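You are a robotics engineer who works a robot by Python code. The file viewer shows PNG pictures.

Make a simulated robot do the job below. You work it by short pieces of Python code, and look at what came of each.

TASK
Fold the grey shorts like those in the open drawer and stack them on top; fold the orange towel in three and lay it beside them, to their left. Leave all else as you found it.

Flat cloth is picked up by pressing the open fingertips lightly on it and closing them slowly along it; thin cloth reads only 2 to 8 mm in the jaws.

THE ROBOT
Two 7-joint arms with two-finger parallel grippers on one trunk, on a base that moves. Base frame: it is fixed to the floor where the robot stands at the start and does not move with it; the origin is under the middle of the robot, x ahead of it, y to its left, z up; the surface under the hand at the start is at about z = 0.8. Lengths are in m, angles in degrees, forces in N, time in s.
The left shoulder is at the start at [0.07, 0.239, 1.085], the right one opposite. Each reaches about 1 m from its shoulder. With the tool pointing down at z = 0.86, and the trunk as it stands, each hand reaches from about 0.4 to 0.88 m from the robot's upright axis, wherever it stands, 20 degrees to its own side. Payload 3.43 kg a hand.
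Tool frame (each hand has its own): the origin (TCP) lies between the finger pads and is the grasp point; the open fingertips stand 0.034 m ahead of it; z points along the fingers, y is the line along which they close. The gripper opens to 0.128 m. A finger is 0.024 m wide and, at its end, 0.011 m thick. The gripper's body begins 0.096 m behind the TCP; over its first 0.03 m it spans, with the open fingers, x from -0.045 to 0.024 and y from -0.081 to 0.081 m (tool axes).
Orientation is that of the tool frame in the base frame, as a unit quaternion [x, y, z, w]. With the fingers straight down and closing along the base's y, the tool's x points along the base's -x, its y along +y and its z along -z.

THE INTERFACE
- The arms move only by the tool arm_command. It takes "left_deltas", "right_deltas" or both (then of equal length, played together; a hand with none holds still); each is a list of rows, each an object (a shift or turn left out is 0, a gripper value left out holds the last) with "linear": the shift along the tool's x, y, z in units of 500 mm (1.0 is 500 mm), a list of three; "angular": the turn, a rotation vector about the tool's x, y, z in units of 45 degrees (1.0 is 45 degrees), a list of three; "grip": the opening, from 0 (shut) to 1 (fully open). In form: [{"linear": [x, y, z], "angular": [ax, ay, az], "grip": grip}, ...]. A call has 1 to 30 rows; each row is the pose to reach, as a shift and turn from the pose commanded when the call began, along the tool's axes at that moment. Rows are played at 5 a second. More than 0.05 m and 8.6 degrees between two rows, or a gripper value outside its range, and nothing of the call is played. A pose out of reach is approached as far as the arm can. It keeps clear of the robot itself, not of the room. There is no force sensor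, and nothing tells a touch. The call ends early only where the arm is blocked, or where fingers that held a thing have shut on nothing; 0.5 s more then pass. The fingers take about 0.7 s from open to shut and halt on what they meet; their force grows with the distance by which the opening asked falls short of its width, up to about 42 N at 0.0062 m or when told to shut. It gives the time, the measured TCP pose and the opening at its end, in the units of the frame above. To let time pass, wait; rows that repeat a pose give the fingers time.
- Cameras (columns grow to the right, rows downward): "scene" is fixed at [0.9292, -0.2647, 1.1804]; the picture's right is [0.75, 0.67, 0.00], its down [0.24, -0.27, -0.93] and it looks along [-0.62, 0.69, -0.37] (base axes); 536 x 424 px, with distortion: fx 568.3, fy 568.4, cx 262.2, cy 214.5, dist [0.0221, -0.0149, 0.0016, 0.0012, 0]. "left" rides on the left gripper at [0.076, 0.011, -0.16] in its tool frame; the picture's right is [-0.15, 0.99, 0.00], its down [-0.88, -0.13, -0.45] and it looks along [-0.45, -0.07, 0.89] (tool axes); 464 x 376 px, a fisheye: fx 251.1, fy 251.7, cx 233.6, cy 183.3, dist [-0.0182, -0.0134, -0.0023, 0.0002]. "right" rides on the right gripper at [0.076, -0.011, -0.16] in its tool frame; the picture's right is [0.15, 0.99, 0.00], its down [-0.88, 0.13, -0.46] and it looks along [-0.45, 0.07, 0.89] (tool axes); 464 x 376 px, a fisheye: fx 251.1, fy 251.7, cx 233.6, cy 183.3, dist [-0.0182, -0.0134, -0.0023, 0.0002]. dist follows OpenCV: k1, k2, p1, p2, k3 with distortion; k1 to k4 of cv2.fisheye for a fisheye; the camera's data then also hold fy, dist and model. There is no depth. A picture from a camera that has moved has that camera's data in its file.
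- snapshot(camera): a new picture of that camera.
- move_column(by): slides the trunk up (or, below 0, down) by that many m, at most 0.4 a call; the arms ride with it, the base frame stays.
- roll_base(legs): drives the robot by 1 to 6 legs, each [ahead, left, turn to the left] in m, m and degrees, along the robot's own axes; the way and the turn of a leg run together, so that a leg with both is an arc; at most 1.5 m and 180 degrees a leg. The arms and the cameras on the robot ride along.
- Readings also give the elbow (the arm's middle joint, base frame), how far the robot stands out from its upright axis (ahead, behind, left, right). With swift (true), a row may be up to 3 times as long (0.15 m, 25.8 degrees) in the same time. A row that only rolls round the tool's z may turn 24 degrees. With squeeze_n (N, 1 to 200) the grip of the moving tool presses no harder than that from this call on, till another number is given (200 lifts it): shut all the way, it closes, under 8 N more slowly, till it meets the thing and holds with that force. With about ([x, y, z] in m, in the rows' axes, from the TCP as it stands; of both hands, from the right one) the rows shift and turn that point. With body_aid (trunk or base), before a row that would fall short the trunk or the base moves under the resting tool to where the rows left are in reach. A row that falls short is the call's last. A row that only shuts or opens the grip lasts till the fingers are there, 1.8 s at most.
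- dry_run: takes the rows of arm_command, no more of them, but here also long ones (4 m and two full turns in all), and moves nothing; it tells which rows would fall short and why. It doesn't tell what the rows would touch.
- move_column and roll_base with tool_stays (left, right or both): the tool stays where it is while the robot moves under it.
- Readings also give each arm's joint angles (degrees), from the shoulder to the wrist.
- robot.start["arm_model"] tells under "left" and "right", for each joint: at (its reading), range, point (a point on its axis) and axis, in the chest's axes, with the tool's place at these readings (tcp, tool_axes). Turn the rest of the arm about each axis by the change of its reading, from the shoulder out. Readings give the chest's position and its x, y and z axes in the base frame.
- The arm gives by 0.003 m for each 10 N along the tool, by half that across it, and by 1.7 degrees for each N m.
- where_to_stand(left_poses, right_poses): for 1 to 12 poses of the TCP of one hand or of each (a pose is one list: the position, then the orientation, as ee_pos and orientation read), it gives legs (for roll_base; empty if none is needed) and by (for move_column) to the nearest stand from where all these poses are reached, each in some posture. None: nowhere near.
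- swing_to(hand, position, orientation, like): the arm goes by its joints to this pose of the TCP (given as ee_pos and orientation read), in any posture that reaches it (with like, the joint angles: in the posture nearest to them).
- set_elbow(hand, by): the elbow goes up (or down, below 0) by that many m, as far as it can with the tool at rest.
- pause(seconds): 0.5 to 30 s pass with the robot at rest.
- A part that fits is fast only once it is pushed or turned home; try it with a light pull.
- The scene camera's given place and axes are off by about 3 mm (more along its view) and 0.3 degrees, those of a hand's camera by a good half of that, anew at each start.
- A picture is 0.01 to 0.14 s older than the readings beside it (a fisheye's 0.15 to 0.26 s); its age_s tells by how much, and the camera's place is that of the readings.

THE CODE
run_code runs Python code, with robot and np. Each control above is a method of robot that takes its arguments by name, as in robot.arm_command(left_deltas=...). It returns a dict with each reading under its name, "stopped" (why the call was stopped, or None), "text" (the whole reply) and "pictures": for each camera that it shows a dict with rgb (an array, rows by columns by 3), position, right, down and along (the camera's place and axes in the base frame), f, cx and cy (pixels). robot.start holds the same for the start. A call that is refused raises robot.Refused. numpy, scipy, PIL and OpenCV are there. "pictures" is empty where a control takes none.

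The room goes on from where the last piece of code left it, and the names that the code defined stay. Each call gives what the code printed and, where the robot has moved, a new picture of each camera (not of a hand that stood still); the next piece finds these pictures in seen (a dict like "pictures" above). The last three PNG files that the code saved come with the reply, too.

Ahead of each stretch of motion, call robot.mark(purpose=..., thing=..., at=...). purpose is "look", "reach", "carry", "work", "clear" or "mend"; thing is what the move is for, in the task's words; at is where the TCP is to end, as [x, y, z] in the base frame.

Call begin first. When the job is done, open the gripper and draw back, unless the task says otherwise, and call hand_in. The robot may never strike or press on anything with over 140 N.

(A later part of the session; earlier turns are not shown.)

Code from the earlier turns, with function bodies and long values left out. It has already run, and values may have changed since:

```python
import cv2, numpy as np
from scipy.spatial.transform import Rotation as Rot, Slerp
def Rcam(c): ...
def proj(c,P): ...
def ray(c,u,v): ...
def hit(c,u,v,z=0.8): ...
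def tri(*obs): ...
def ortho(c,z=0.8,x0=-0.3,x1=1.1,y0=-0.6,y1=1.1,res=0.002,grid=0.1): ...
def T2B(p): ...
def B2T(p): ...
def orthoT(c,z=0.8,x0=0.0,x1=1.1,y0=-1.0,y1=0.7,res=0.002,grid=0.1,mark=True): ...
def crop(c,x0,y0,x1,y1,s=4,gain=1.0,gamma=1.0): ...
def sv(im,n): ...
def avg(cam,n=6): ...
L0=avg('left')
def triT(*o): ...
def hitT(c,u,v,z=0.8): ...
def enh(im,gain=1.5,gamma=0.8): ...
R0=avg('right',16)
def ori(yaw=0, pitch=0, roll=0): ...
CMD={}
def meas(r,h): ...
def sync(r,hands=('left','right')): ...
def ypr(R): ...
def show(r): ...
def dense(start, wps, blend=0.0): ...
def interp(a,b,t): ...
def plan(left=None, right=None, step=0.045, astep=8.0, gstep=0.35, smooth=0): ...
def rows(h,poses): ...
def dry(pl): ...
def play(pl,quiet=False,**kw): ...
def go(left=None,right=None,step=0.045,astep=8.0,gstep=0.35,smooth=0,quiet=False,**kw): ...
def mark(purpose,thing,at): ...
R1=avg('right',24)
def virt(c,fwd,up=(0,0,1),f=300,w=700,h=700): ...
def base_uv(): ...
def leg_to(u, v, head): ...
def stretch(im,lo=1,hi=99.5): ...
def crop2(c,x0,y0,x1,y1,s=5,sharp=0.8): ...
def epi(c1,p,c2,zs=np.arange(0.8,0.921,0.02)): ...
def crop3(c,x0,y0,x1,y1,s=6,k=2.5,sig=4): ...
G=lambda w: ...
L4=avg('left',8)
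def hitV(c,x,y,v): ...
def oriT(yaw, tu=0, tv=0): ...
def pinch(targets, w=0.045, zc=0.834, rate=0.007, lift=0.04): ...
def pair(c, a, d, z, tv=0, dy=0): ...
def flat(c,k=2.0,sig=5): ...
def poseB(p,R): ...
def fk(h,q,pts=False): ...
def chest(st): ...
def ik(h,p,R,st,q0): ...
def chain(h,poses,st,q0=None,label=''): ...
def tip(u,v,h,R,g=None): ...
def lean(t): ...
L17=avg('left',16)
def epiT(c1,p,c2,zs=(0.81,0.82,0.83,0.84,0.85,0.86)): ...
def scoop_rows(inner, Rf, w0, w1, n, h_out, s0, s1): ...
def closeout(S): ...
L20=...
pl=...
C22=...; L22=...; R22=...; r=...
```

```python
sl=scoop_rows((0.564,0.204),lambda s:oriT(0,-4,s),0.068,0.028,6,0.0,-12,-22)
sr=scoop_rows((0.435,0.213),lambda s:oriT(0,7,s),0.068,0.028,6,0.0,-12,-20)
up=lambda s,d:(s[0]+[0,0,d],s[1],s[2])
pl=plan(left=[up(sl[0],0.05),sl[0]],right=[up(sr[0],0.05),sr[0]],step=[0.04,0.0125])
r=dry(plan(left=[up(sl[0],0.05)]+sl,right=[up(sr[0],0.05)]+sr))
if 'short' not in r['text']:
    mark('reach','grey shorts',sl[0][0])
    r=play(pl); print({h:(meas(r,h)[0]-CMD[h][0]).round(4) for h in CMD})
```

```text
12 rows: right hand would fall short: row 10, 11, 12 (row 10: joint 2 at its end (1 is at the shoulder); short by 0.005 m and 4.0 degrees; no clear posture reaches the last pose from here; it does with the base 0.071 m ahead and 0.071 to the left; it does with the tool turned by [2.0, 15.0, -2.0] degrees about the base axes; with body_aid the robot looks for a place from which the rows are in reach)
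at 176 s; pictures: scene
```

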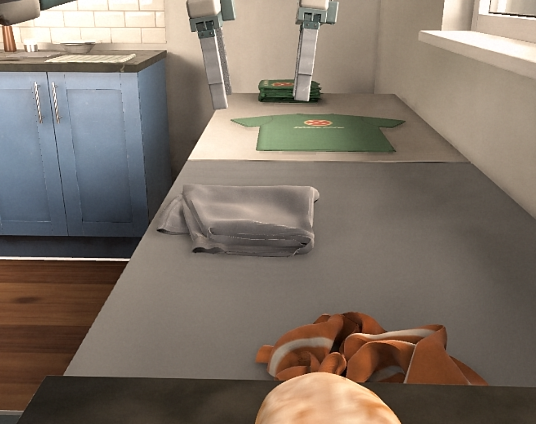

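```python
for tu,s1 in ((3,-18),(1,-16),(0,-14)):
    sl=scoop_rows((0.564,0.204),lambda s:oriT(0,tu-11,s),0.068,0.028,6,0.0,-12,-24)
    sr=scoop_rows((0.435,0.213),lambda s:oriT(0,tu,s),0.068,0.028,6,0.0,-12,s1)
    r=dry(plan(left=[up(sl[0],0.05)]+sl,right=[up(sr[0],0.05)]+sr))
    if 'short' not in r['text']: break
print(tu,s1)
if 'short' not in r['text']:
    pl=plan(left=[up(sl[0],0.05),sl[0]],right=[up(sr[0],0.05),sr[0]],step=[0.04,0.0125])
    mark('reach','grey shorts',sl[0][0])
    r=play(pl); print({h:(meas(r,h)[0]-CMD[h][0]).round(4) for h in CMD})
```

```text
12 rows: right hand would fall short: row 5, 6, 7, 8, 9, 10, 11, 12 (row 5: joint 2 at its end (1 is at the shoulder); short by 0.017 m and 0.0 degrees; no clear posture reaches the last pose from here; it does with the base 0.071 m ahead and 0.071 to the left; it does with the tool turned by [2.0, 15.0, -3.0] degrees about the base axes; with body_aid the robot looks for a place from which the rows are in reach)
12 rows: right hand would fall short: row 5, 6, 7, 8, 9, 10, 11, 12 (row 5: joint 2 at its end (1 is at the shoulder); short by 0.009 m and 0.0 degrees; no clear posture reaches the last pose from here; it does with the base 0.1 m ahead and 0.0 to the left; it does with the tool turned by [2.0, 15.0, -3.0] degrees about the base axes; with body_aid the robot looks for a place from which the rows are in reach)
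12 rows: right hand would fall short: row 4, 5, 6, 7, 8 (row 4: joint 2 at its end (1 is at the shoulder); short by 0.005 m and 1.0 degrees; another posture of the arm reaches the last pose; with body_aid the robot looks for a place from which the rows are in reach)
0 -14
at 176 s; pictures: scene
```

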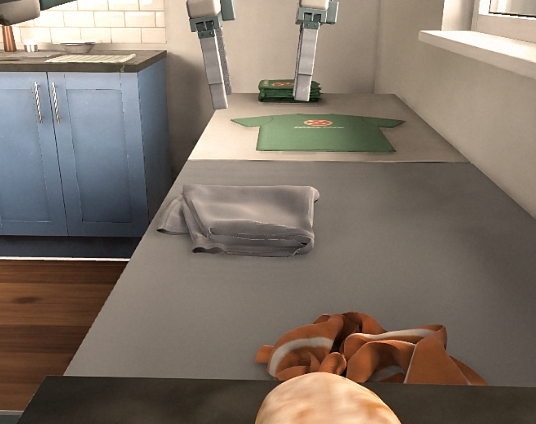

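```python
sl=scoop_rows((0.564,0.204),lambda s:oriT(0,-4,s),0.068,0.028,6,0.0,-12,-23)
sr=scoop_rows((0.435,0.213),lambda s:oriT(0,7,s),0.068,0.028,6,0.0,-12,-21)
mark('reach','grey shorts',sl[0][0])
r=robot.roll_base(legs=[leg_to(-0.11,0.085,0)]); sync(r); show(r)
r=dry(plan(left=[up(sl[0],0.05)]+sl,right=[up(sr[0],0.05)]+sr))
if 'short' not in r['text']:
    pl=plan(left=[up(sl[0],0.05),sl[0]],right=[up(sr[0],0.05),sr[0]],step=[0.04,0.0125])
    r=play(pl); print({h:(meas(r,h)[0]-CMD[h][0]).round(4) for h in CMD})
```

```text
t=177.9 stopped=None
 left: p=[0.5737 0.3148 1.0395] ypr=[-0.  -6.  -5.9] gap=0.0902 elbow=[0.32 0.54 1.27] q=[107, 35, -103, 78, 112, -90, 42]
 right: p=[0.429  0.2753 1.0391] ypr=[-0.1  8.1  3.9] gap=0.0904 elbow=[ 0.38 -0.08  1.25] q=[100, -6, -86, 87, -89, 90, -87]
 base uv=[-0.109  0.085] head=0.0 chest z=1.1721
12 rows: every row is in reach
t=181.2 stopped=None
 left: p=[0.566  0.2434 0.8434] ypr=[  0.3  -3.9 -12. ] gap=0.0682 elbow=[0.34 0.52 1.16] q=[90, 32, -105, 82, 103, -68, 48]
 right: p=[0.4319 0.2519 0.8437] ypr=[ -0.    6.9 -12. ] gap=0.0684 elbow=[ 0.37 -0.03  1.15] q=[88, -13, -103, 78, -97, 90, -87]
 base uv=[-0.109  0.085] head=0.0 chest z=1.1719
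{'left': array([ 0.0002, -0.001 ,  0.0001]), 'right': array([ 0.0001, -0.0014, -0.0001])}
at 181 s; pictures: scene, right, left
```

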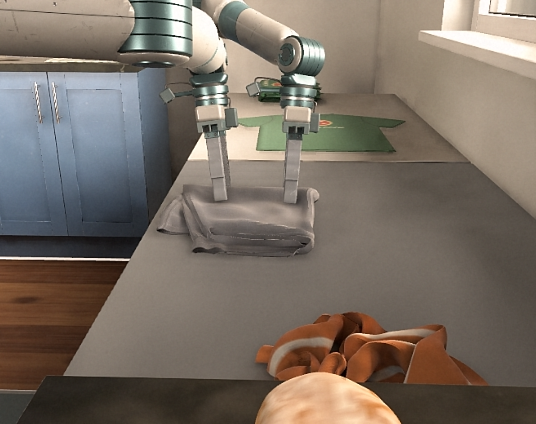

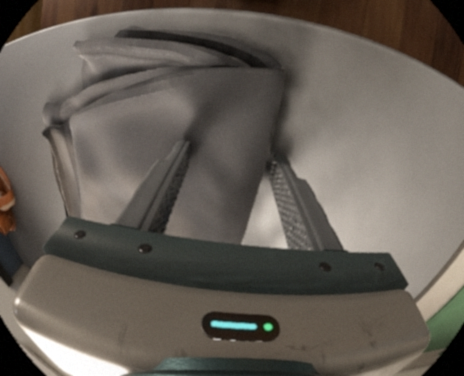

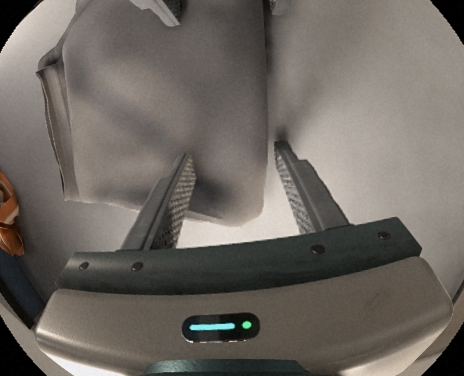

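```python
sl=scoop_rows((0.564,0.204),lambda s:oriT(0,-4,s),0.068,0.028,6,-0.0015,-11.5,-21)
sr=scoop_rows((0.435,0.213),lambda s:oriT(0,7,s),0.068,0.028,6,-0.0015,-11.5,-20)
mark('carry','grey shorts',[0.56,0.21,0.90])
r=closeout({'left':[sl[0]]+sl,'right':[sr[0]]+sr}); show(r)
if not r['stopped']:
    r=go(left=[tip(0.564,0.20,0.075,oriT(0,-3,-30))],right=[tip(0.435,0.208,0.075,oriT(0,7,-18))],step=0.02)
    L23=avg('left',6); R23=avg('right',6); C23=avg('scene',4)
    sv(crop2(L23,120,0,330,230,4),'a'); sv(crop2(R23,120,0,330,230,4),'b'); sv(crop2(C23,150,120,340,265,5),'c')
```

```text
t=183.7 stopped=None
 left: p=[0.5665 0.2274 0.8437] ypr=[ -0.1  -4.  -21.5] gap=0.0088 elbow=[0.34 0.54 1.14] q=[86, 34, -100, 82, 107, -64, 43]
 right: p=[0.4329 0.2357 0.8447] ypr=[ -0.    7.2 -20.4] gap=0.0092 elbow=[ 0.37 -0.01  1.15] q=[88, -16, -105, 74, -95, 96, -89]
 base uv=[-0.109  0.085] head=0.0 chest z=1.172
t=185.2 stopped=None
 left: p=[0.566  0.2156 0.9043] ypr=[ -0.1  -3.  -29.7] gap=0.0083 elbow=[0.32 0.56 1.16] q=[88, 37, -96, 85, 113, -63, 42]
 right: p=[0.4317 0.2167 0.9075] ypr=[ -0.1   7.2 -18.3] gap=0.009 elbow=[ 0.38 -0.04  1.19] q=[94, -11, -101, 82, -91, 98, -87]
 base uv=[-0.109  0.085] head=0.0 chest z=1.1717
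at 185 s; pictures: scene, right, left, a.png, b.png, c.png
```

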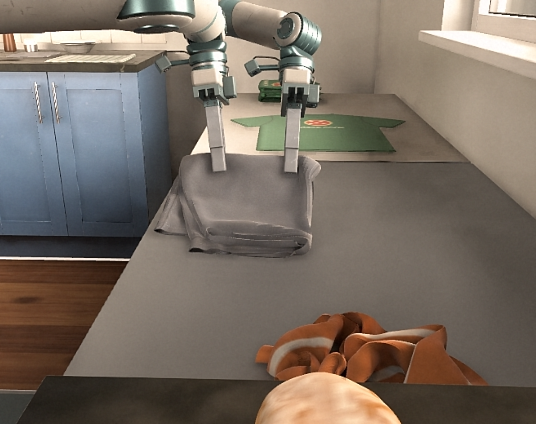

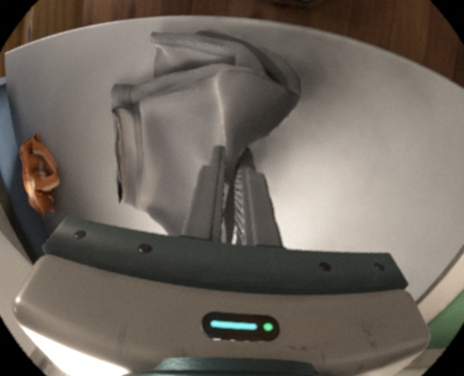

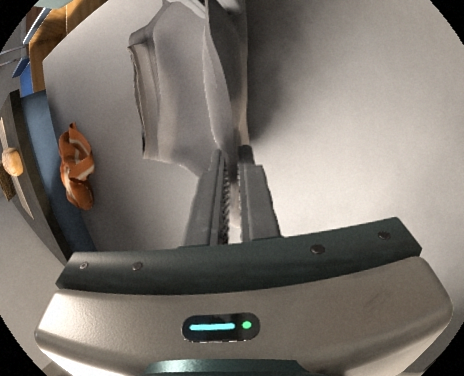

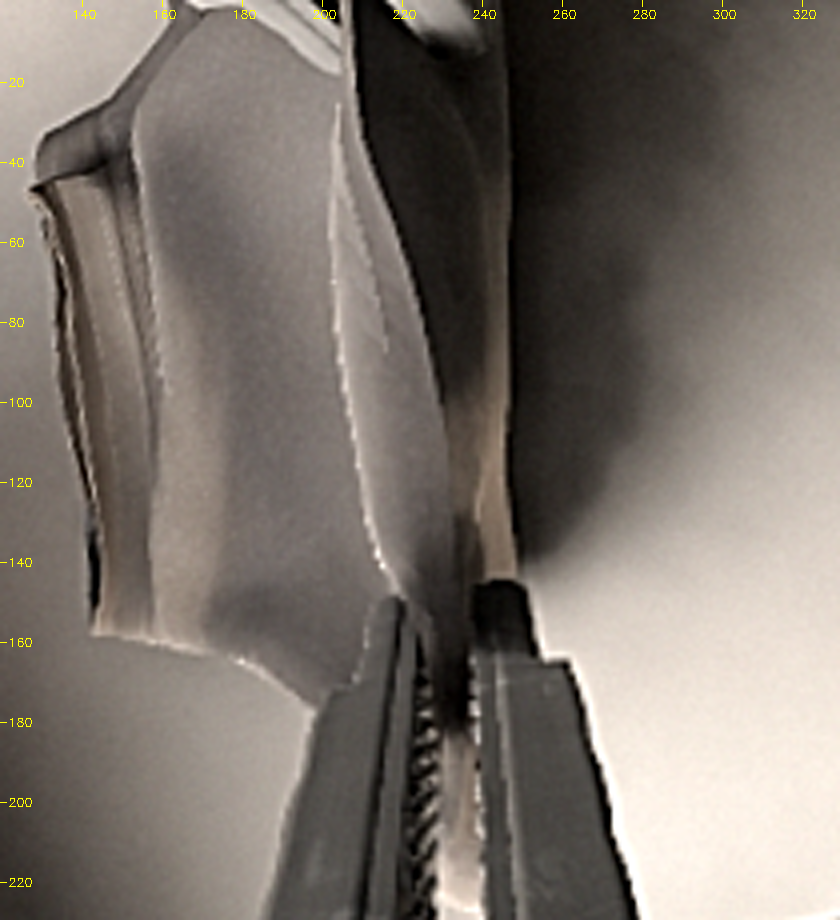

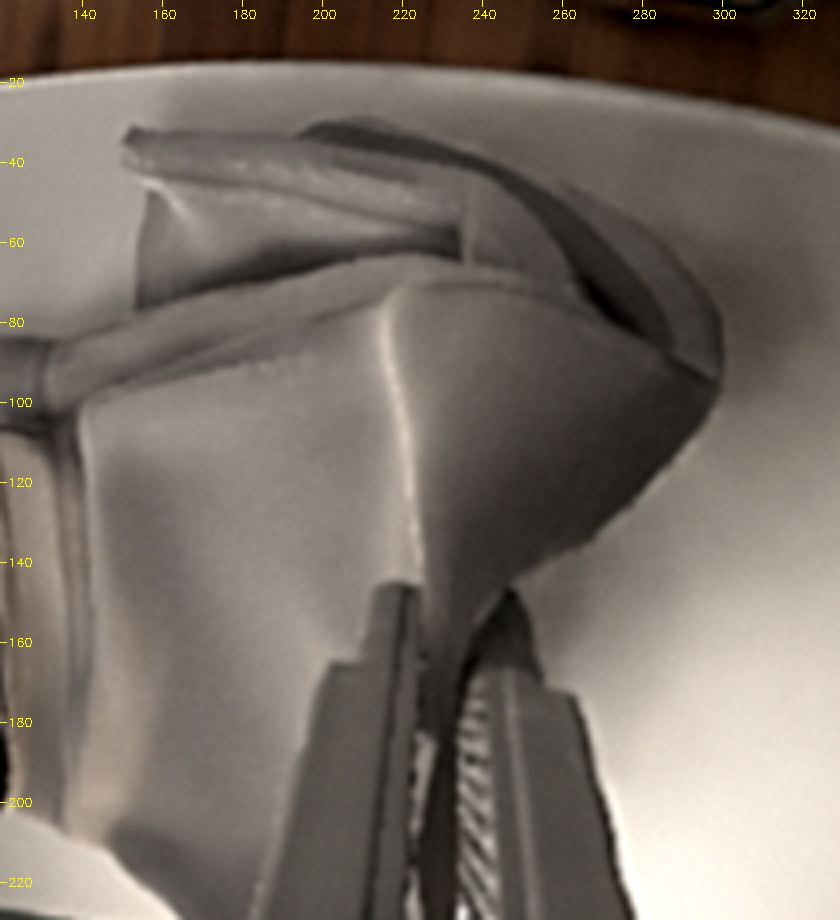

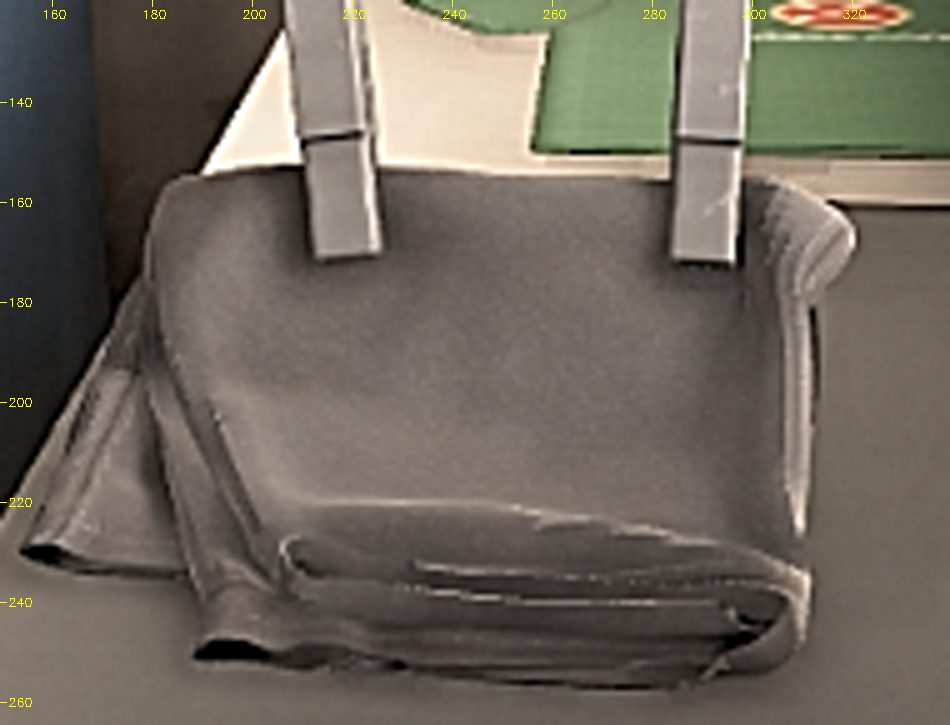

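```python
mark('carry','grey shorts',[0.564,0.10,1.13])
pl=plan(left=[tip(0.564,0.16,0.16,oriT(0,0,-25)),tip(0.564,0.11,0.24,oriT(0,2,-15)),tip(0.564,0.08,0.29,oriT(0,4,-12))],
        right=[tip(0.435,0.165,0.16,oriT(0,9,-8)),tip(0.435,0.115,0.24,oriT(0,11,3)),tip(0.435,0.085,0.29,oriT(0,12,8))],step=0.025,smooth=1)
r=dry(pl)
if 'short' not in r['text']:
    r=play(pl)
    L24=avg('left',4); R24=avg('right',4); C24=avg('scene',3)
    sv(crop2(L24,150,0,330,230,4),'a'); sv(crop2(R24,150,0,330,230,4),'b'); sv(crop2(C24,130,20,350,240,4),'c')
```

```text
11 rows: every row is in reach
t=188.0 stopped=None
 left: p=[0.5627 0.0849 1.1229] ypr=[ -0.    3.9 -12.2] gap=0.0082 elbow=[0.35 0.41 1.32] q=[112, 17, -97, 79, 112, -81, 61]
 right: p=[0.4293 0.0772 1.1225] ypr=[ 0.1 11.9  7.6] gap=0.0088 elbow=[ 0.36 -0.29  1.29] q=[105, 22, -79, 111, -83, 92, -90]
 base uv=[-0.109  0.085] head=0.0 chest z=1.1727
at 190 s; pictures: scene, right, left, a.png, b.png, c.png
```

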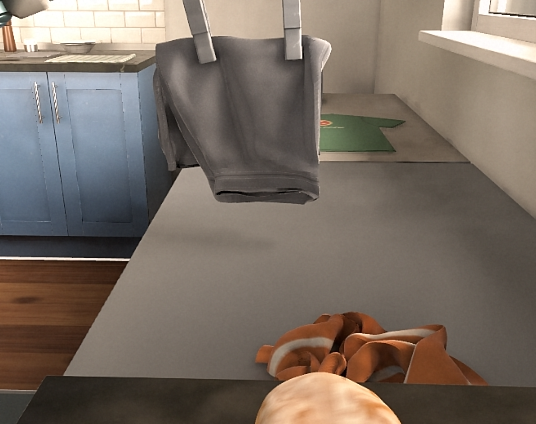

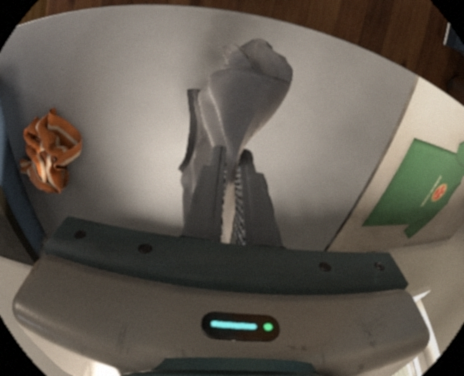

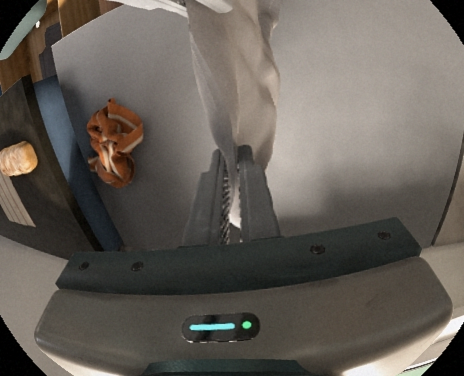

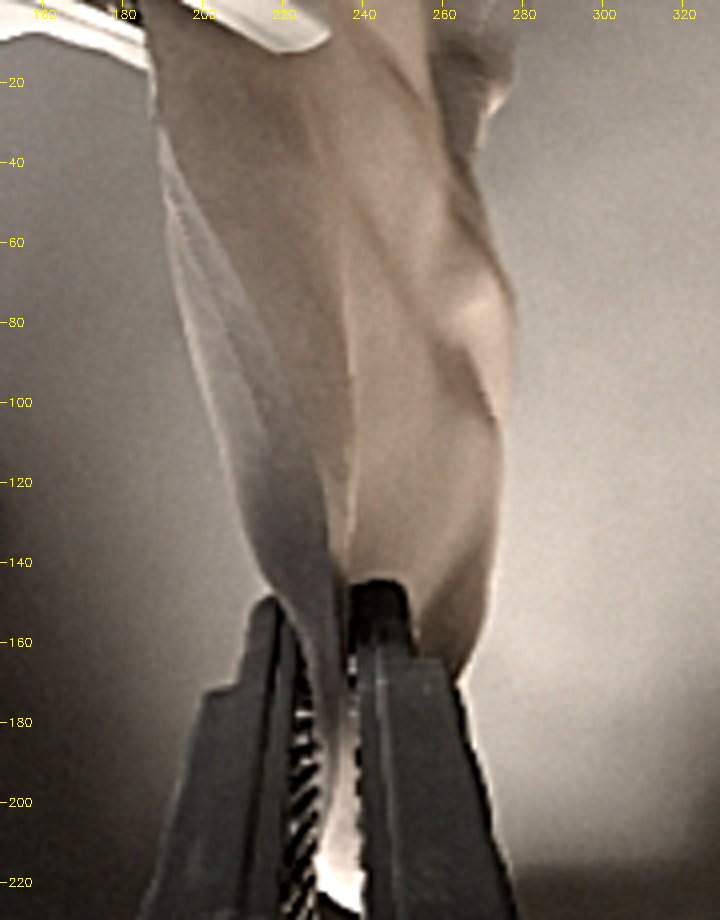

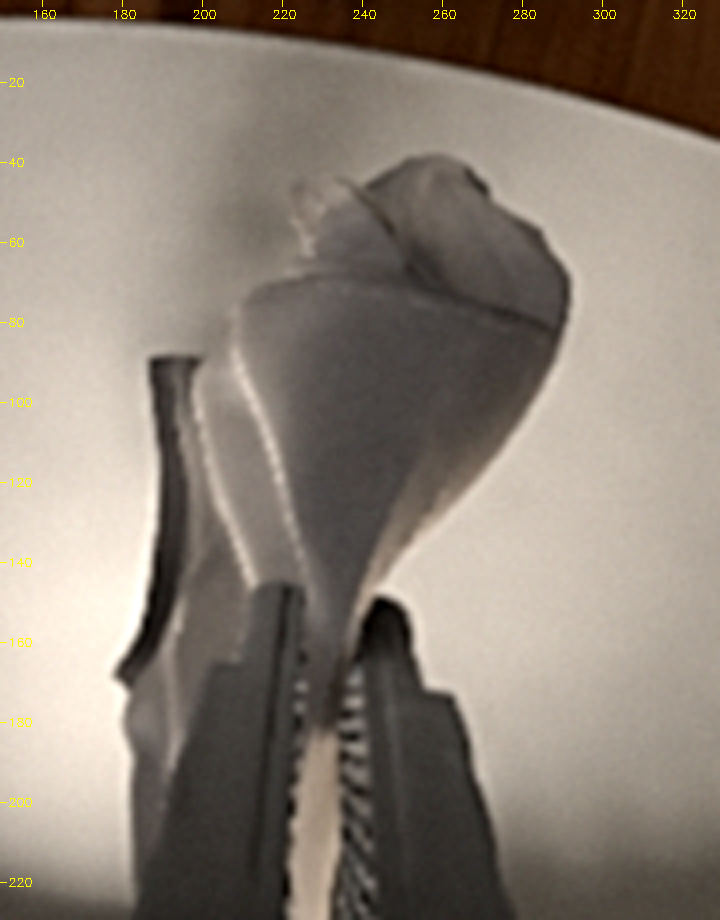

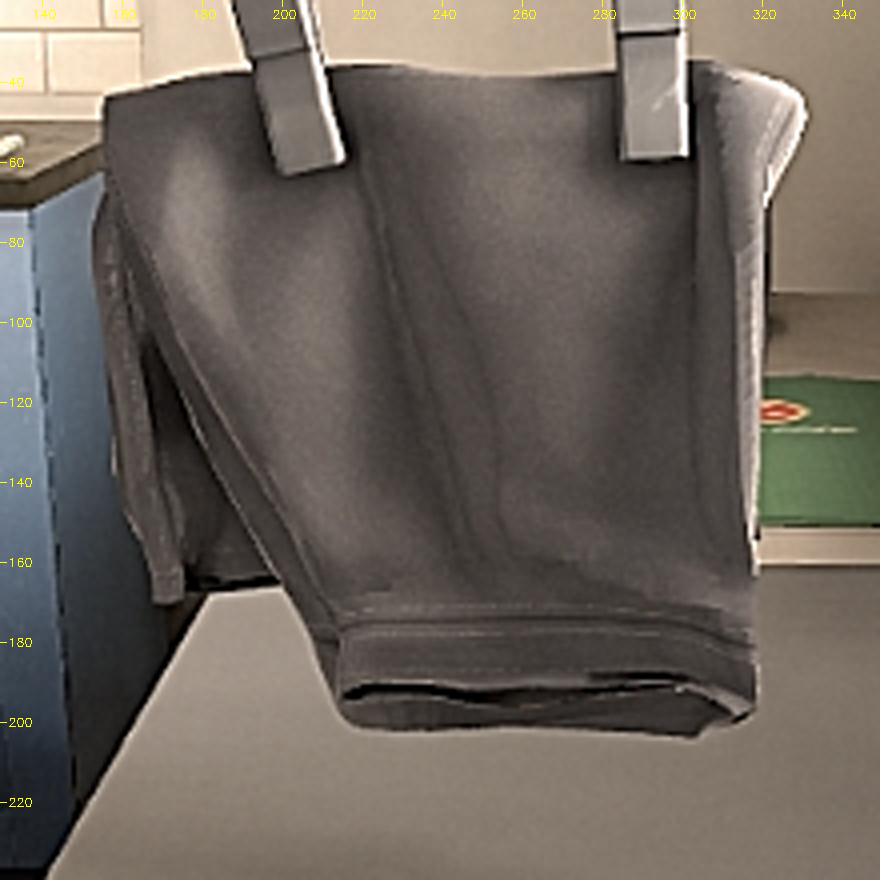

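```python
print(hitV(C24,260,203,0.06),hitV(C24,330,48,0.085),hitV(C24,156,44,0.085))
def tipz(u,v,z,R,g=None): return tip(u,v,z-0.80,R,g)
def to_here(w,st):
    # pose w, meant for stand st, as it would be from the present stand
    (u0,v0),h0=base_uv(); D=Rot.from_euler('z',h0-st[2],degrees=True)
    p=D.apply(w[0]-[st[0],st[1],0])+[u0,v0,0]
    return (p,D*w[1],w[2])
ST=(-0.23,-0.88,0)
#          v      z     u_far  tuL tvL  tuR tvR
PATH=[(-0.99,1.09,0.295, 6,-14,12, 8),
      (-1.00,0.72,0.295,12,-14,17, 8),
      (-0.975,0.675,0.30,13,-18,17, 4),
      (-0.88,0.60,0.318,14,-25,17,-3),
      (-0.80,0.535,0.33,14,-30,17,-8),
      (-0.765,0.50,0.33,14,-30,17,-8)]
WL=[tipz(uf,v,z,oriT(0,a,b)) for v,z,uf,a,b,c,d in PATH]; WR=[tipz(uf-0.129,v+0.008,z,oriT(0,c,d)) for v,z,uf,a,b,c,d in PATH]
r=dry(plan(left=[to_here(w,ST) for w in WL],right=[to_here(w,ST) for w in WR]))
_=chain('left',[w[:2] for w in WL],ST+(1.17,)); _=chain('right',[w[:2] for w in WR],ST+(1.17,))
```

```text
[0.511 0.06  0.864] [0.615 0.085 1.101] [0.354 0.085 1.106]
24 rows: right hand would fall short: row 7, 8, 9, 10, 11, 12, 13, 14, 15, 16, 17, 18 (row 7: joint 4 at its end (1 is at the shoulder); short by 0.032 m and 1.0 degrees; another posture of the arm reaches the last pose; with body_aid the robot looks for a place from which the rows are in reach)
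 l [ 0.292 -0.982  1.123] err 0.0 [116  11 -95 101 110 -72  88] elbow [ 0.22 -0.59  1.36] wrist [ 0.27 -0.92  1.35]
 l [ 0.288 -0.992  0.752] err 0.0 [  82    7 -112  103   60  -58  106] elbow [ 0.26 -0.62  1.1 ] wrist [ 0.24 -0.93  0.98]
 l [ 0.293 -0.964  0.707] err 0.0 [  77   12 -114  103   52  -52  105] elbow [ 0.25 -0.58  1.07] wrist [ 0.24 -0.89  0.93]
 l [ 0.311 -0.866  0.63 ] err 0.0 [  70   25 -118   99   43  -34   98] elbow [ 0.21 -0.49  1.02] wrist [ 0.26 -0.77  0.84]
 l [ 0.323 -0.783  0.564] err 0.0 [  68   30 -126   89   43  -13   91] elbow [ 0.19 -0.45  1.01] wrist [ 0.27 -0.67  0.76]
 l [ 0.323 -0.748  0.529] err 0.0 [  66   30 -130   83   44   -6   90] elbow [ 0.18 -0.45  1.  ] wrist [ 0.27 -0.63  0.73]
 r [ 0.159 -0.987  1.123] err 0.0 [110  36 -74 139 -72  91 -75] elbow [ 0.18 -1.35  1.31] wrist [ 0.11 -1.02  1.35]
 r [ 0.156 -0.997  0.752] err 0.0 [  66   37 -107  141 -145   84  -72] elbow [ 0.16 -1.36  1.01] wrist [ 0.09 -1.03  0.98]
 r [ 0.161 -0.969  0.707] err 0.0 [  62   30 -108  133 -147   87  -70] elbow [ 0.18 -1.31  0.98] wrist [ 0.09 -0.99  0.93]
 r [ 0.179 -0.87   0.632] err 0.0 [  57   12 -109  112 -145   90  -70] elbow [ 0.19 -1.18  0.93] wrist [ 0.11 -0.86  0.86]
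 r [ 0.191 -0.787  0.567] err 0.0 [  51   -2 -109   88 -144   87  -74] elbow [ 0.17 -1.07  0.9 ] wrist [ 0.12 -0.75  0.79]
 r [ 0.191 -0.752  0.532] err 0.0 [  48   -8 -110   77 -145   83  -76] elbow [ 0.15 -1.03  0.88] wrist [ 0.12 -0.72  0.76]
at 190 s; pictures: scene
```

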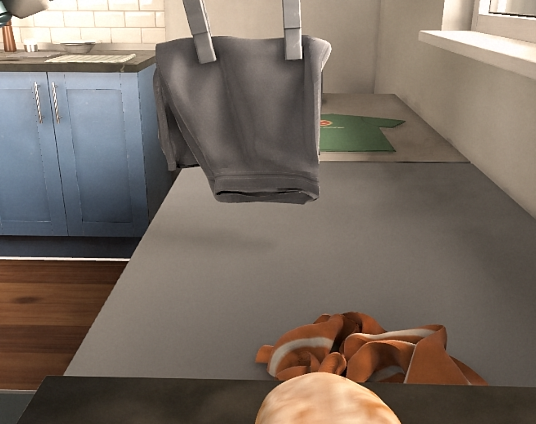

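```python
def paths(PATH):
    return [tipz(uf,v,z,oriT(0,a,b)) for v,z,uf,a,b,c,d in PATH],[tipz(uf-0.129,v+0.008,z,oriT(0,c,d)) for v,z,uf,a,b,c,d in PATH]
for ST in [(-0.23,-0.95,0),(-0.23,-0.98,0),(-0.23,-0.92,0)]:
    PATH=[(ST[1]+0.03,1.09,0.295, 4,-14,10, 6),
      (ST[1]+0.01,0.88,0.295, 8,-16,13, 5),
      (-0.995,0.715,0.295,12,-16,17, 6),
      (-0.975,0.675,0.30,13,-19,17, 3),
      (-0.88,0.60,0.318,14,-25,17,-3),
      (-0.80,0.535,0.33,14,-30,17,-8),
      (-0.765,0.50,0.33,14,-30,17,-8)]
    WL,WR=paths(PATH)
    print(ST); r=dry(plan(left=[to_here(w,ST) for w in WL],right=[to_here(w,ST) for w in WR]))
```

```text
(-0.23, -0.95, 0)
23 rows: right hand would fall short: row 23 (row 23: the arm would meet the robot's body; short by 0.005 m and 0.0 degrees; the last pose is in reach with the trunk moved by -0.05 m; with body_aid the robot looks for a place from which the rows are in reach)
(-0.23, -0.98, 0)
23 rows: right hand would fall short: row 22, 23 (row 22: the arm would meet the robot's body; short by 0.009 m and 0.0 degrees; the last pose is in reach with the trunk moved by -0.1 m; with body_aid the robot looks for a place from which the rows are in reach)
(-0.23, -0.92, 0)
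24 rows: every row is in reach
at 190 s; pictures: scene
```

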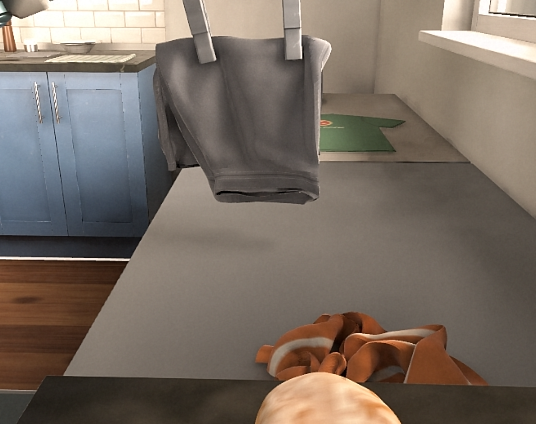

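```python
mark('carry','grey shorts',[0.295,-0.89,1.12])
r=go(left=[to_here(WL[0],ST)],right=[to_here(WR[0],ST)],step=0.03)
if not r['stopped']:
    (u0,v0),h0=base_uv()
    l1=leg_to(-0.225,-0.20,0)
    r=robot.roll_base(legs=[l1,[0,-0.72,0]]); sync(r); show(r); print(r['stands out'])
    L25=avg('left',6); R25=avg('right',6)
    sv(orthoT(dict(L25,rgb=enh(L25['rgb'])),0.47,x0=-0.1,x1=0.6,y0=-1.25,y1=-0.45,res=0.001),'a')
    sv(orthoT(dict(R25,rgb=enh(R25['rgb'])),0.47,x0=-0.1,x1=0.6,y0=-1.25,y1=-0.45,res=0.001),'b')
```

```text
t=191.4 stopped=None
 left: p=[0.4149 0.1208 1.1227] ypr=[  0.3   4.1 -14. ] gap=0.0082 elbow=[0.31 0.5  1.35] q=[118, 29, -96, 112, 113, -74, 81]
 right: p=[0.2824 0.117  1.123 ] ypr=[-0.  10.2  5.9] gap=0.0088 elbow=[ 0.36 -0.22  1.33] q=[111, 13, -77, 126, -75, 91, -65]
 base uv=[-0.109  0.085] head=0.0 chest z=1.1716
t=197.3 stopped=None
 left: p=[ 0.2903 -0.9068  1.1227] ypr=[ -0.8   3.8 -13.8] gap=0.0082 elbow=[ 0.19 -0.52  1.35] q=[117, 29, -96, 112, 113, -74, 81]
 right: p=[ 0.1575 -0.9087  1.1231] ypr=[-0.9 10.2  6.1] gap=0.0088 elbow=[ 0.23 -1.25  1.33] q=[111, 13, -76, 126, -75, 91, -65]
 base uv=[-0.227 -0.933] head=-1.1 chest z=1.1716
[0.56, 0.3, 0.49, 0.39]
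at 201 s; pictures: scene, right, left, a.png, b.png
```

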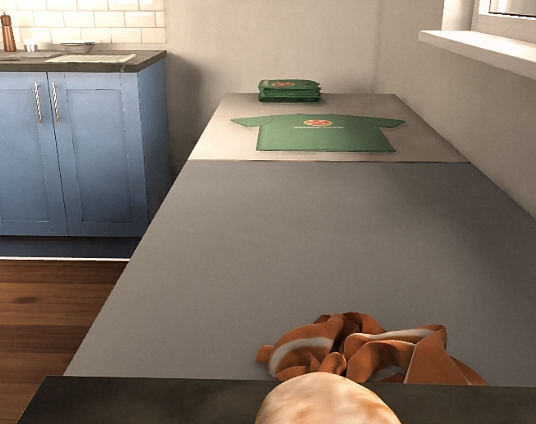

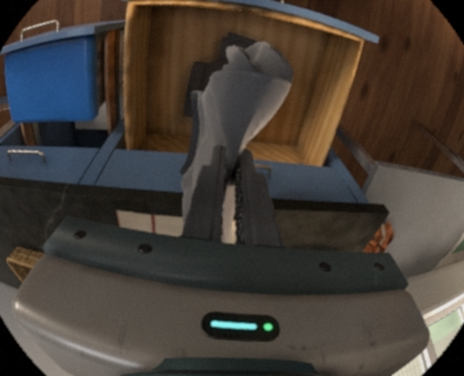

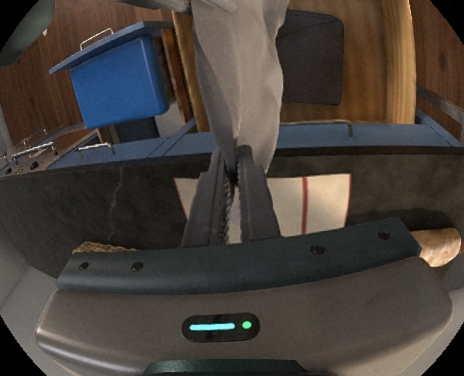

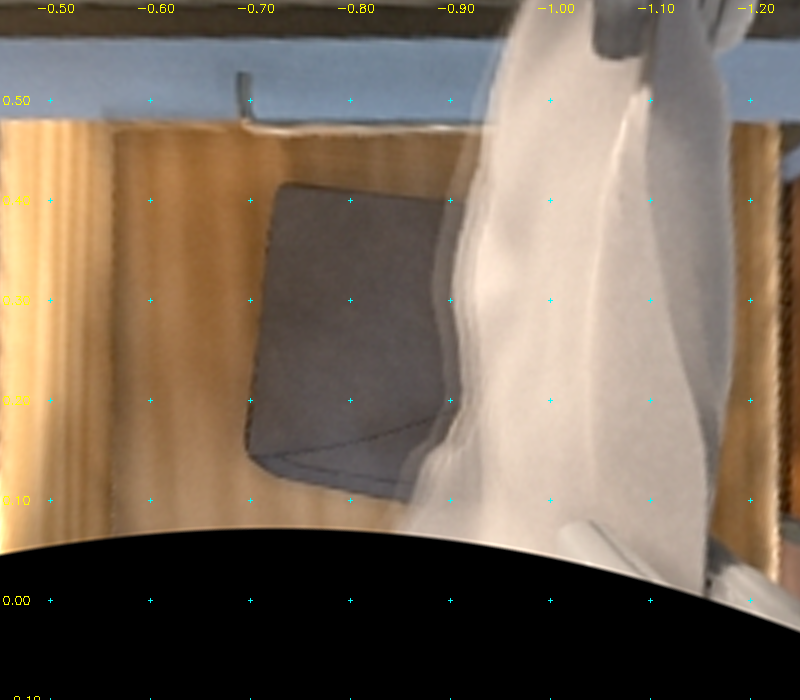

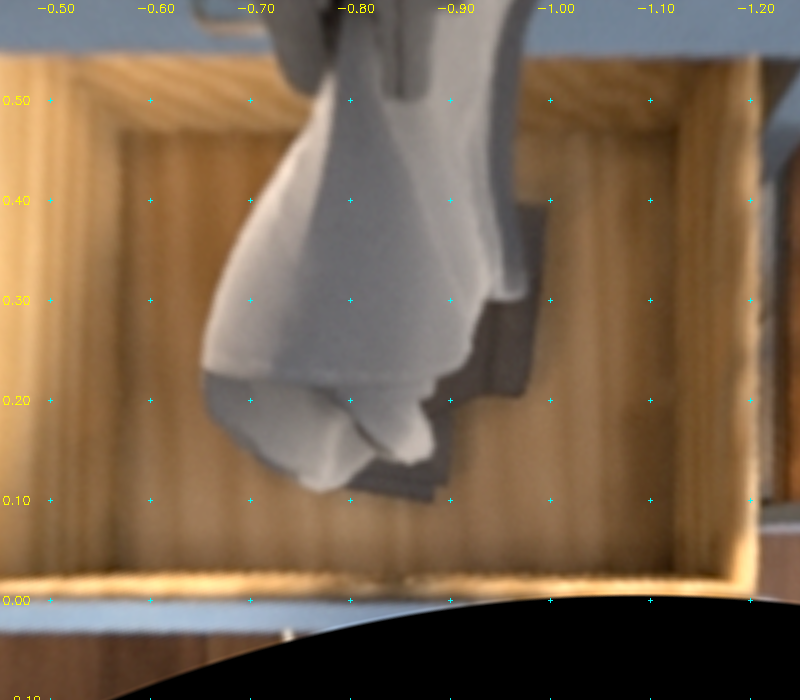

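```python
sv(np.hstack([crop(dict(L25,rgb=enh(L25['rgb'])),30,0,200,180,3),crop(dict(R25,rgb=enh(R25['rgb'])),0,0,170,180,3)]),'a')
print('bin back-left top',triT((L25,156,112),(R25,96,117)),'bin back-right',triT((L25,86,127),(R25,12,121)))
print('door top left',triT((L25,143,22),(R25,95,26)),'door handle',triT((L25,111,28),(R25,57,19)),triT((L25,81,43),(R25,22,30)))
print('counter edge',hitT(L25,300,155,0.918),hitT(R25,300,209,0.918),'handle',triT((L25,350,123),(R25,269,166)))
```

```text
bin back-left top (array([ 0.321, -1.222,  0.693]), array([0.011, 0.011])) bin back-right (array([ 0.331, -1.574,  0.659]), array([0.0023, 0.0023]))
door top left (array([ 0.075, -1.209,  0.689]), array([0.0004, 0.0004])) door handle (array([ 0.036, -1.365,  0.629]), array([0.0007, 0.0007])) (array([ 0.039, -1.488,  0.654]), array([0.0024, 0.0024]))
counter edge [ 0.375 -0.861  0.918] [ 0.377 -0.72   0.918] handle (array([ 0.381, -0.754,  0.762]), array([0.0023, 0.0023]))
at 201 s; pictures: a.png
```

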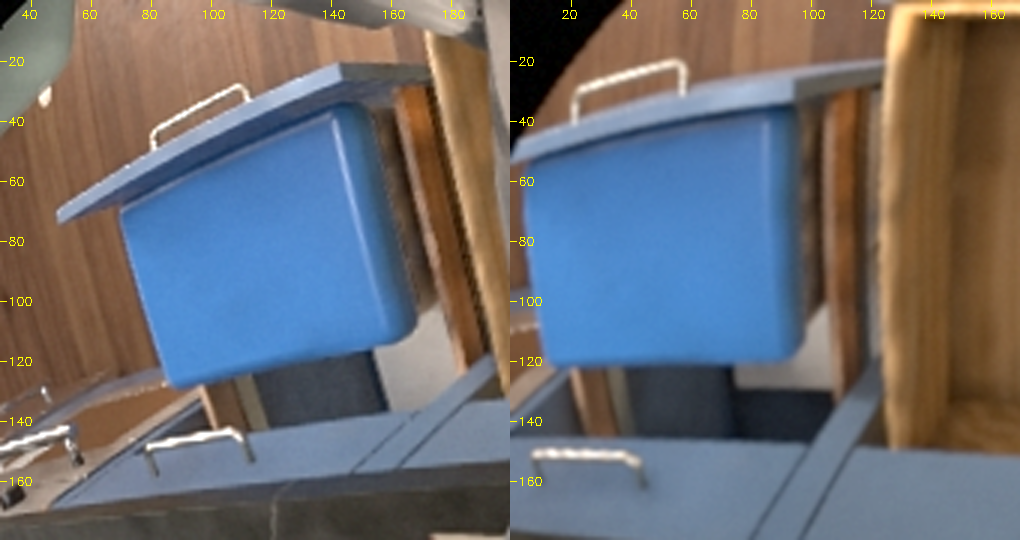

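```python
def paths(PATH):
    return [tipz(uf,v,z,oriT(-4,a,b)) for v,z,uf,a,b,c,d in PATH],[tipz(uf-0.129,v+0.012,z,oriT(-4,c,d)) for v,z,uf,a,b,c,d in PATH]
PATH=[(-0.92,0.88,0.297, 9,-16,13, 5),
      (-1.02,0.725,0.308,13,-16,17, 6),
      (-1.005,0.682,0.311,14,-18,17, 3),
      (-0.90,0.605,0.321,15,-24,18,-3),
      (-0.80,0.535,0.332,15,-29,17,-7),
      (-0.762,0.502,0.337,14,-30,16,-8)]
WL,WR=paths(PATH)
r=dry(plan(left=WL,right=WR))
if 'short' not in r['text']:
    mark('carry','grey shorts',WL[-1][0])
    r=go(left=WL[:2],right=WR[:2],step=[0.035,0.025],smooth=2)
    L26=avg('left',3); R26=avg('right',3)
    sv(np.hstack([enh(L26['rgb']),enh(R26['rgb'])]),'a')
```

```text
20 rows: every row is in reach
t=204.8 stopped=None
 left: p=[ 0.2996 -1.0087  0.7568] ypr=[ -3.7  13.9 -15.2] gap=0.0082 elbow=[ 0.26 -0.63  1.11] q=[84, 13, -114, 108, 57, -55, 103]
 right: p=[ 0.1697 -1.0105  0.7569] ypr=[-3.9 16.5  6.9] gap=0.0088 elbow=[ 0.22 -1.34  1.07] q=[78, 25, -117, 137, -140, 81, -57]
 base uv=[-0.227 -0.933] head=-1.1 chest z=1.171
at 207 s; pictures: scene, right, left, a.png
```

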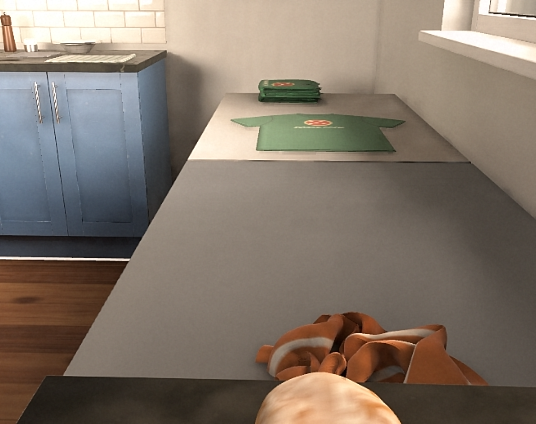

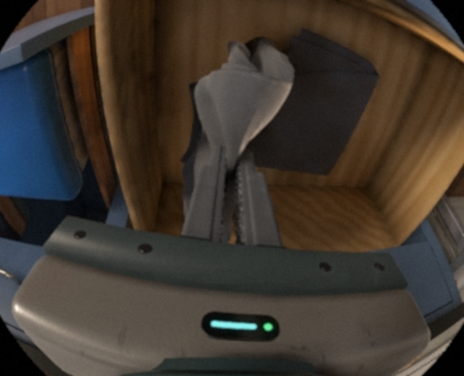

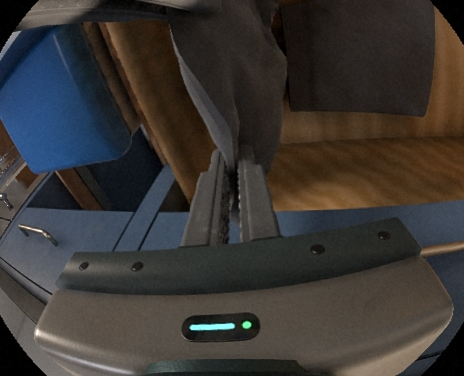

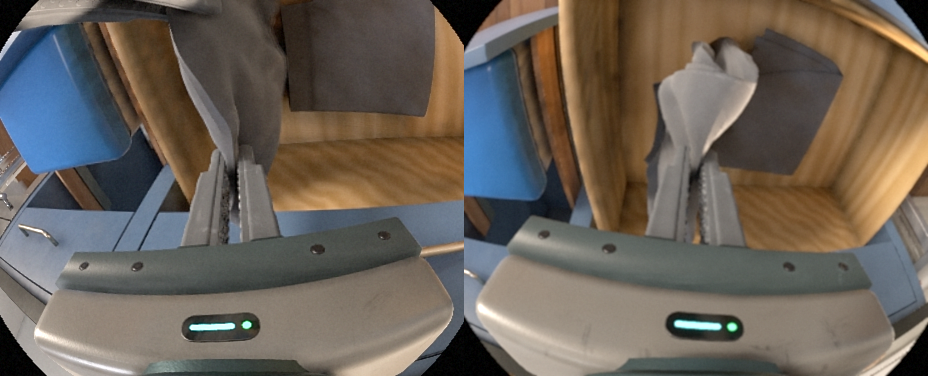

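```python
print('fold far',triT((L26,427,116),(R26,326,175),(R1,337,78)),'waist far',triT((L26,290,110),(R1,296.5,188)),'fold near',triT((R26,377,74),(R1,211,33.5)),'hem',triT((R26,303,29),(R1,172.5,117)))
print('floor back right',triT((R26,163,182),(R1,311,233)),'floor back left',triT((R26,369,187),(R1,368,20)))
r=go(left=WL[2:],right=WR[2:],step=[0.022,0.028,0.026,0.016],smooth=1)
print({h:(meas(r,h)[0]-CMD[h][0]).round(4) for h in CMD})
L27=avg('left',4); R27=avg('right',4)
sv(crop(dict(L27,rgb=enh(L27['rgb'])),0,0,464,260,2),'a'); sv(crop(dict(R27,rgb=enh(R27['rgb'])),0,0,464,260,2),'b')
```

```text
fold far (array([ 0.41 , -0.731,  0.481]), array([0.007 , 0.0085, 0.0044])) waist far (array([ 0.39 , -0.992,  0.47 ]), array([0.0012, 0.0012])) fold near (array([ 0.145, -0.699,  0.464]), array([0.002, 0.002])) hem (array([ 0.095, -0.88 ,  0.469]), array([0.0025, 0.0025]))
floor back right (array([ 0.481, -1.128,  0.449]), array([0.0001, 0.0001])) floor back left (array([ 0.454, -0.576,  0.475]), array([0.001, 0.001]))
t=211.1 stopped=None
 left: p=[ 0.3287 -0.7425  0.5305] ypr=[ -3.6  16.2 -29.2] gap=0.0082 elbow=[ 0.18 -0.47  1.02] q=[69, 35, -135, 82, 44, 0, 85]
 right: p=[ 0.2    -0.7438  0.5338] ypr=[-4.  16.8 -7.3] gap=0.0088 elbow=[ 0.13 -1.02  0.9 ] q=[50, -18, -114, 64, -138, 78, -75]
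 base uv=[-0.227 -0.933] head=-1.1 chest z=1.1715
{'left': array([-0.0012,  0.0025, -0.0001]), 'right': array([ 0.0013,  0.0015, -0.0006])}
at 211 s; pictures: scene, right, left, a.png, b.png
```

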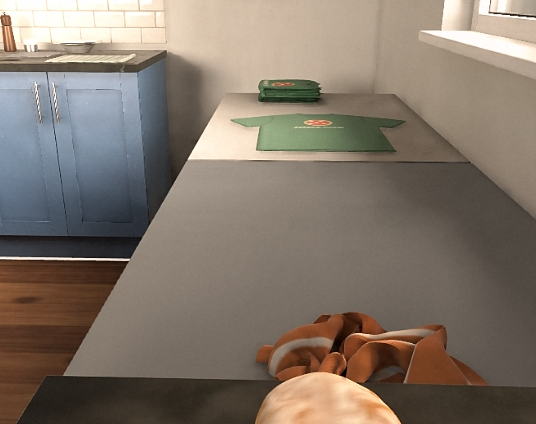

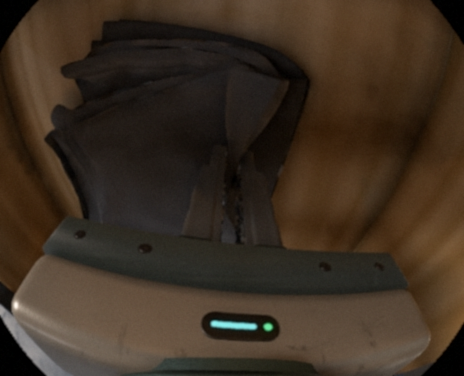

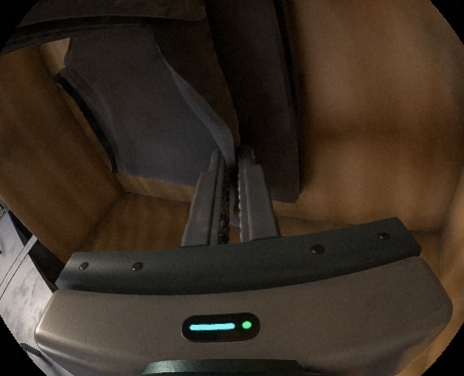

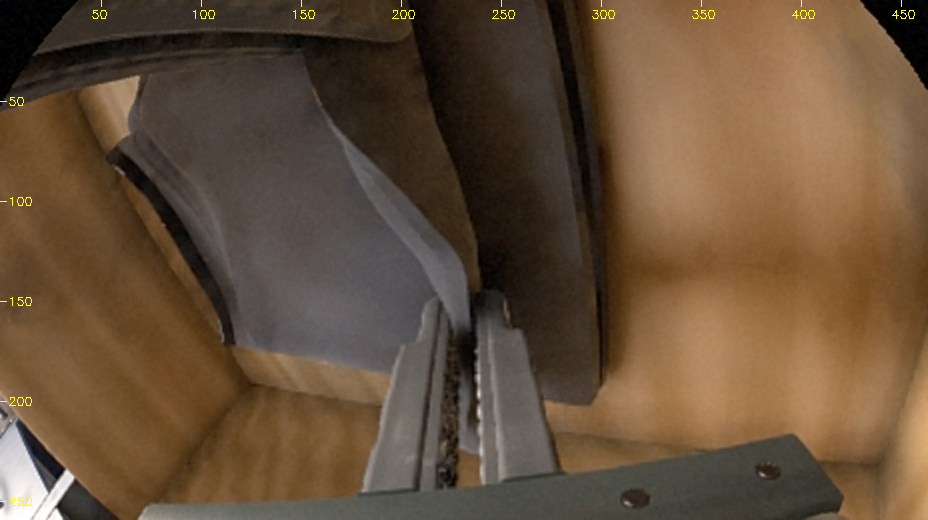

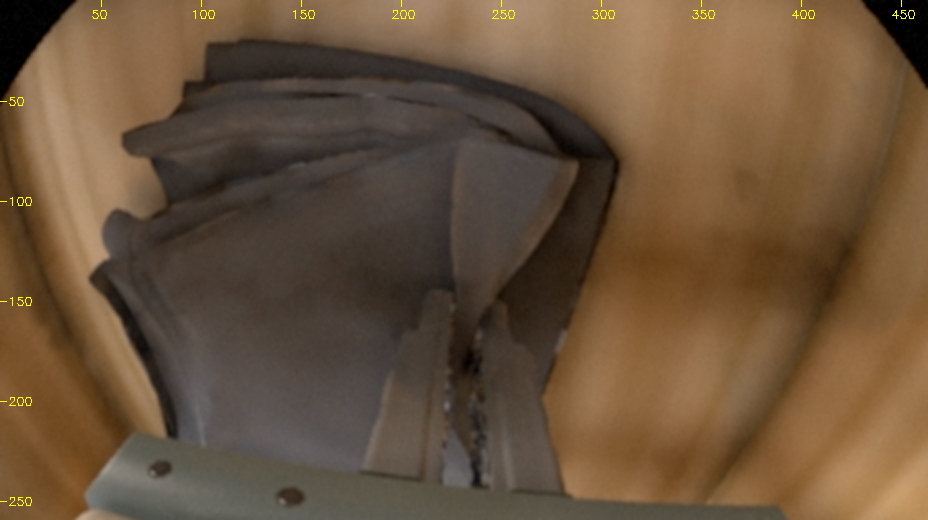

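```python
print('waist',hitT(L27,53,78,0.485),hitT(L27,113,172,0.485),hitT(R27,45,137,0.485),'model fold',hitT(L27,298,200,0.475),hitT(R27,307,79,0.47))
def sh(w,d,g=None,R=None): return (w[0]+np.array(d),w[1] if R is None else R,g)
mark('clear','grey shorts',[0.26,-0.80,0.86])
pl=plan(left=[sh(WL[-1],[0,0.016,0.006],G(0.04)),sh(WL[-1],[-0.008,0.045,0.045],G(0.045)),tipz(0.315,-0.74,0.63,oriT(-4,14,-22),G(0.06)),tipz(0.28,-0.78,0.83,oriT(-2,8,-14),G(0.10))],
        right=[sh(WR[-1],[0,0.016,0.003],G(0.04)),sh(WR[-1],[-0.008,0.03,0.048],G(0.045)),tipz(0.19,-0.77,0.63,oriT(-4,15,-2),G(0.06)),tipz(0.17,-0.88,0.83,oriT(-2,9,4),G(0.10))],step=[0.02,0.02,0.035,0.04],gstep=[G(0.008),.3,.3,.3])
r=dry(pl)
if 'short' not in r['text']:
    r=play(pl)
    L28=avg('left',12); R28=avg('right',12)
    sv(orthoT(dict(L28,rgb=enh(L28['rgb'],1.6)),0.485,x0=0.0,x1=0.5,y0=-1.15,y1=-0.5,res=0.0007,grid=0.05),'a')
    sv(orthoT(dict(R28,rgb=enh(R28['rgb'],1.6)),0.485,x0=0.0,x1=0.5,y0=-1.15,y1=-0.5,res=0.0007,grid=0.05),'b')
```

```text
waist [ 0.19  -1.027  0.485] [ 0.379 -1.024  0.485] [ 0.219 -0.996  0.485] model fold [ 0.412 -0.725  0.475] [ 0.145 -0.697  0.47 ]
17 rows: right hand would fall short: row 2, 3, 4, 5, 6, 7, 8 (row 2: the arm would meet the robot's body; short by 0.004 m and 0.0 degrees; another posture of the arm reaches the last pose; with body_aid the robot looks for a place from which the rows are in reach)
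at 211 s; pictures: scene
```

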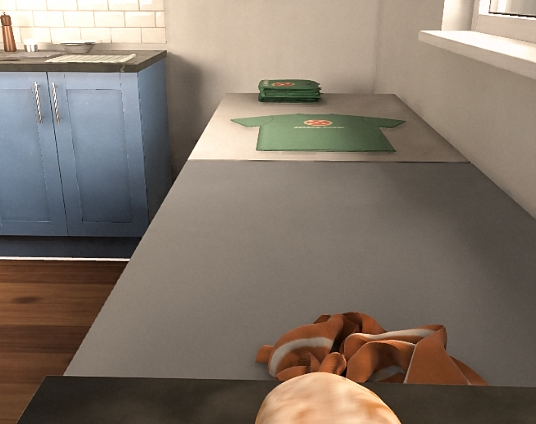

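```python
print(triT((L27,53,78),(R27,45,137)))
pl=plan(left=[sh(WL[-1],[0,0.016,0.006],G(0.04)),sh(WL[-1],[-0.008,0.045,0.045],G(0.045)),tipz(0.315,-0.74,0.63,oriT(-4,14,-22),G(0.06)),tipz(0.28,-0.78,0.83,oriT(-2,8,-14),G(0.10))],
        right=[tipz(0.208,-0.734,0.504,oriT(-4,15,-1),G(0.04)),tipz(0.202,-0.725,0.55,oriT(-4,14,5),G(0.045)),tipz(0.19,-0.77,0.63,oriT(-4,15,4),G(0.06)),tipz(0.17,-0.88,0.83,oriT(-2,9,4),G(0.10))],step=[0.02,0.02,0.035,0.04],gstep=[G(0.008),.3,.3,.3])
r=dry(pl)
if 'short' not in r['text']:
    r=play(pl)
    L28=avg('left',12); R28=avg('right',12)
    sv(orthoT(dict(L28,rgb=enh(L28['rgb'],1.6)),0.485,x0=0.0,x1=0.5,y0=-1.15,y1=-0.5,res=0.0007,grid=0.05),'a')
    sv(orthoT(dict(R28,rgb=enh(R28['rgb'],1.6)),0.485,x0=0.0,x1=0.5,y0=-1.15,y1=-0.5,res=0.0007,grid=0.05),'b')
```

```text
(array([ 0.197, -0.952,  0.515]), array([0.0005, 0.0005]))
17 rows: every row is in reach
t=215.1 stopped=None
 left: p=[ 0.2752 -0.7679  0.8627] ypr=[ -1.8   8.6 -13.8] gap=0.0995 elbow=[ 0.16 -0.41  1.22] q=[101, 46, -119, 128, 76, -54, 82]
 right: p=[ 0.1653 -0.8787  0.8634] ypr=[-1.9  9.1  4.2] gap=0.0998 elbow=[ 0.25 -1.21  1.06] q=[76, 8, -90, 127, -113, 98, -62]
 base uv=[-0.227 -0.933] head=-1.1 chest z=1.1712
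at 215 s; pictures: scene, right, left, a.png, b.png
```

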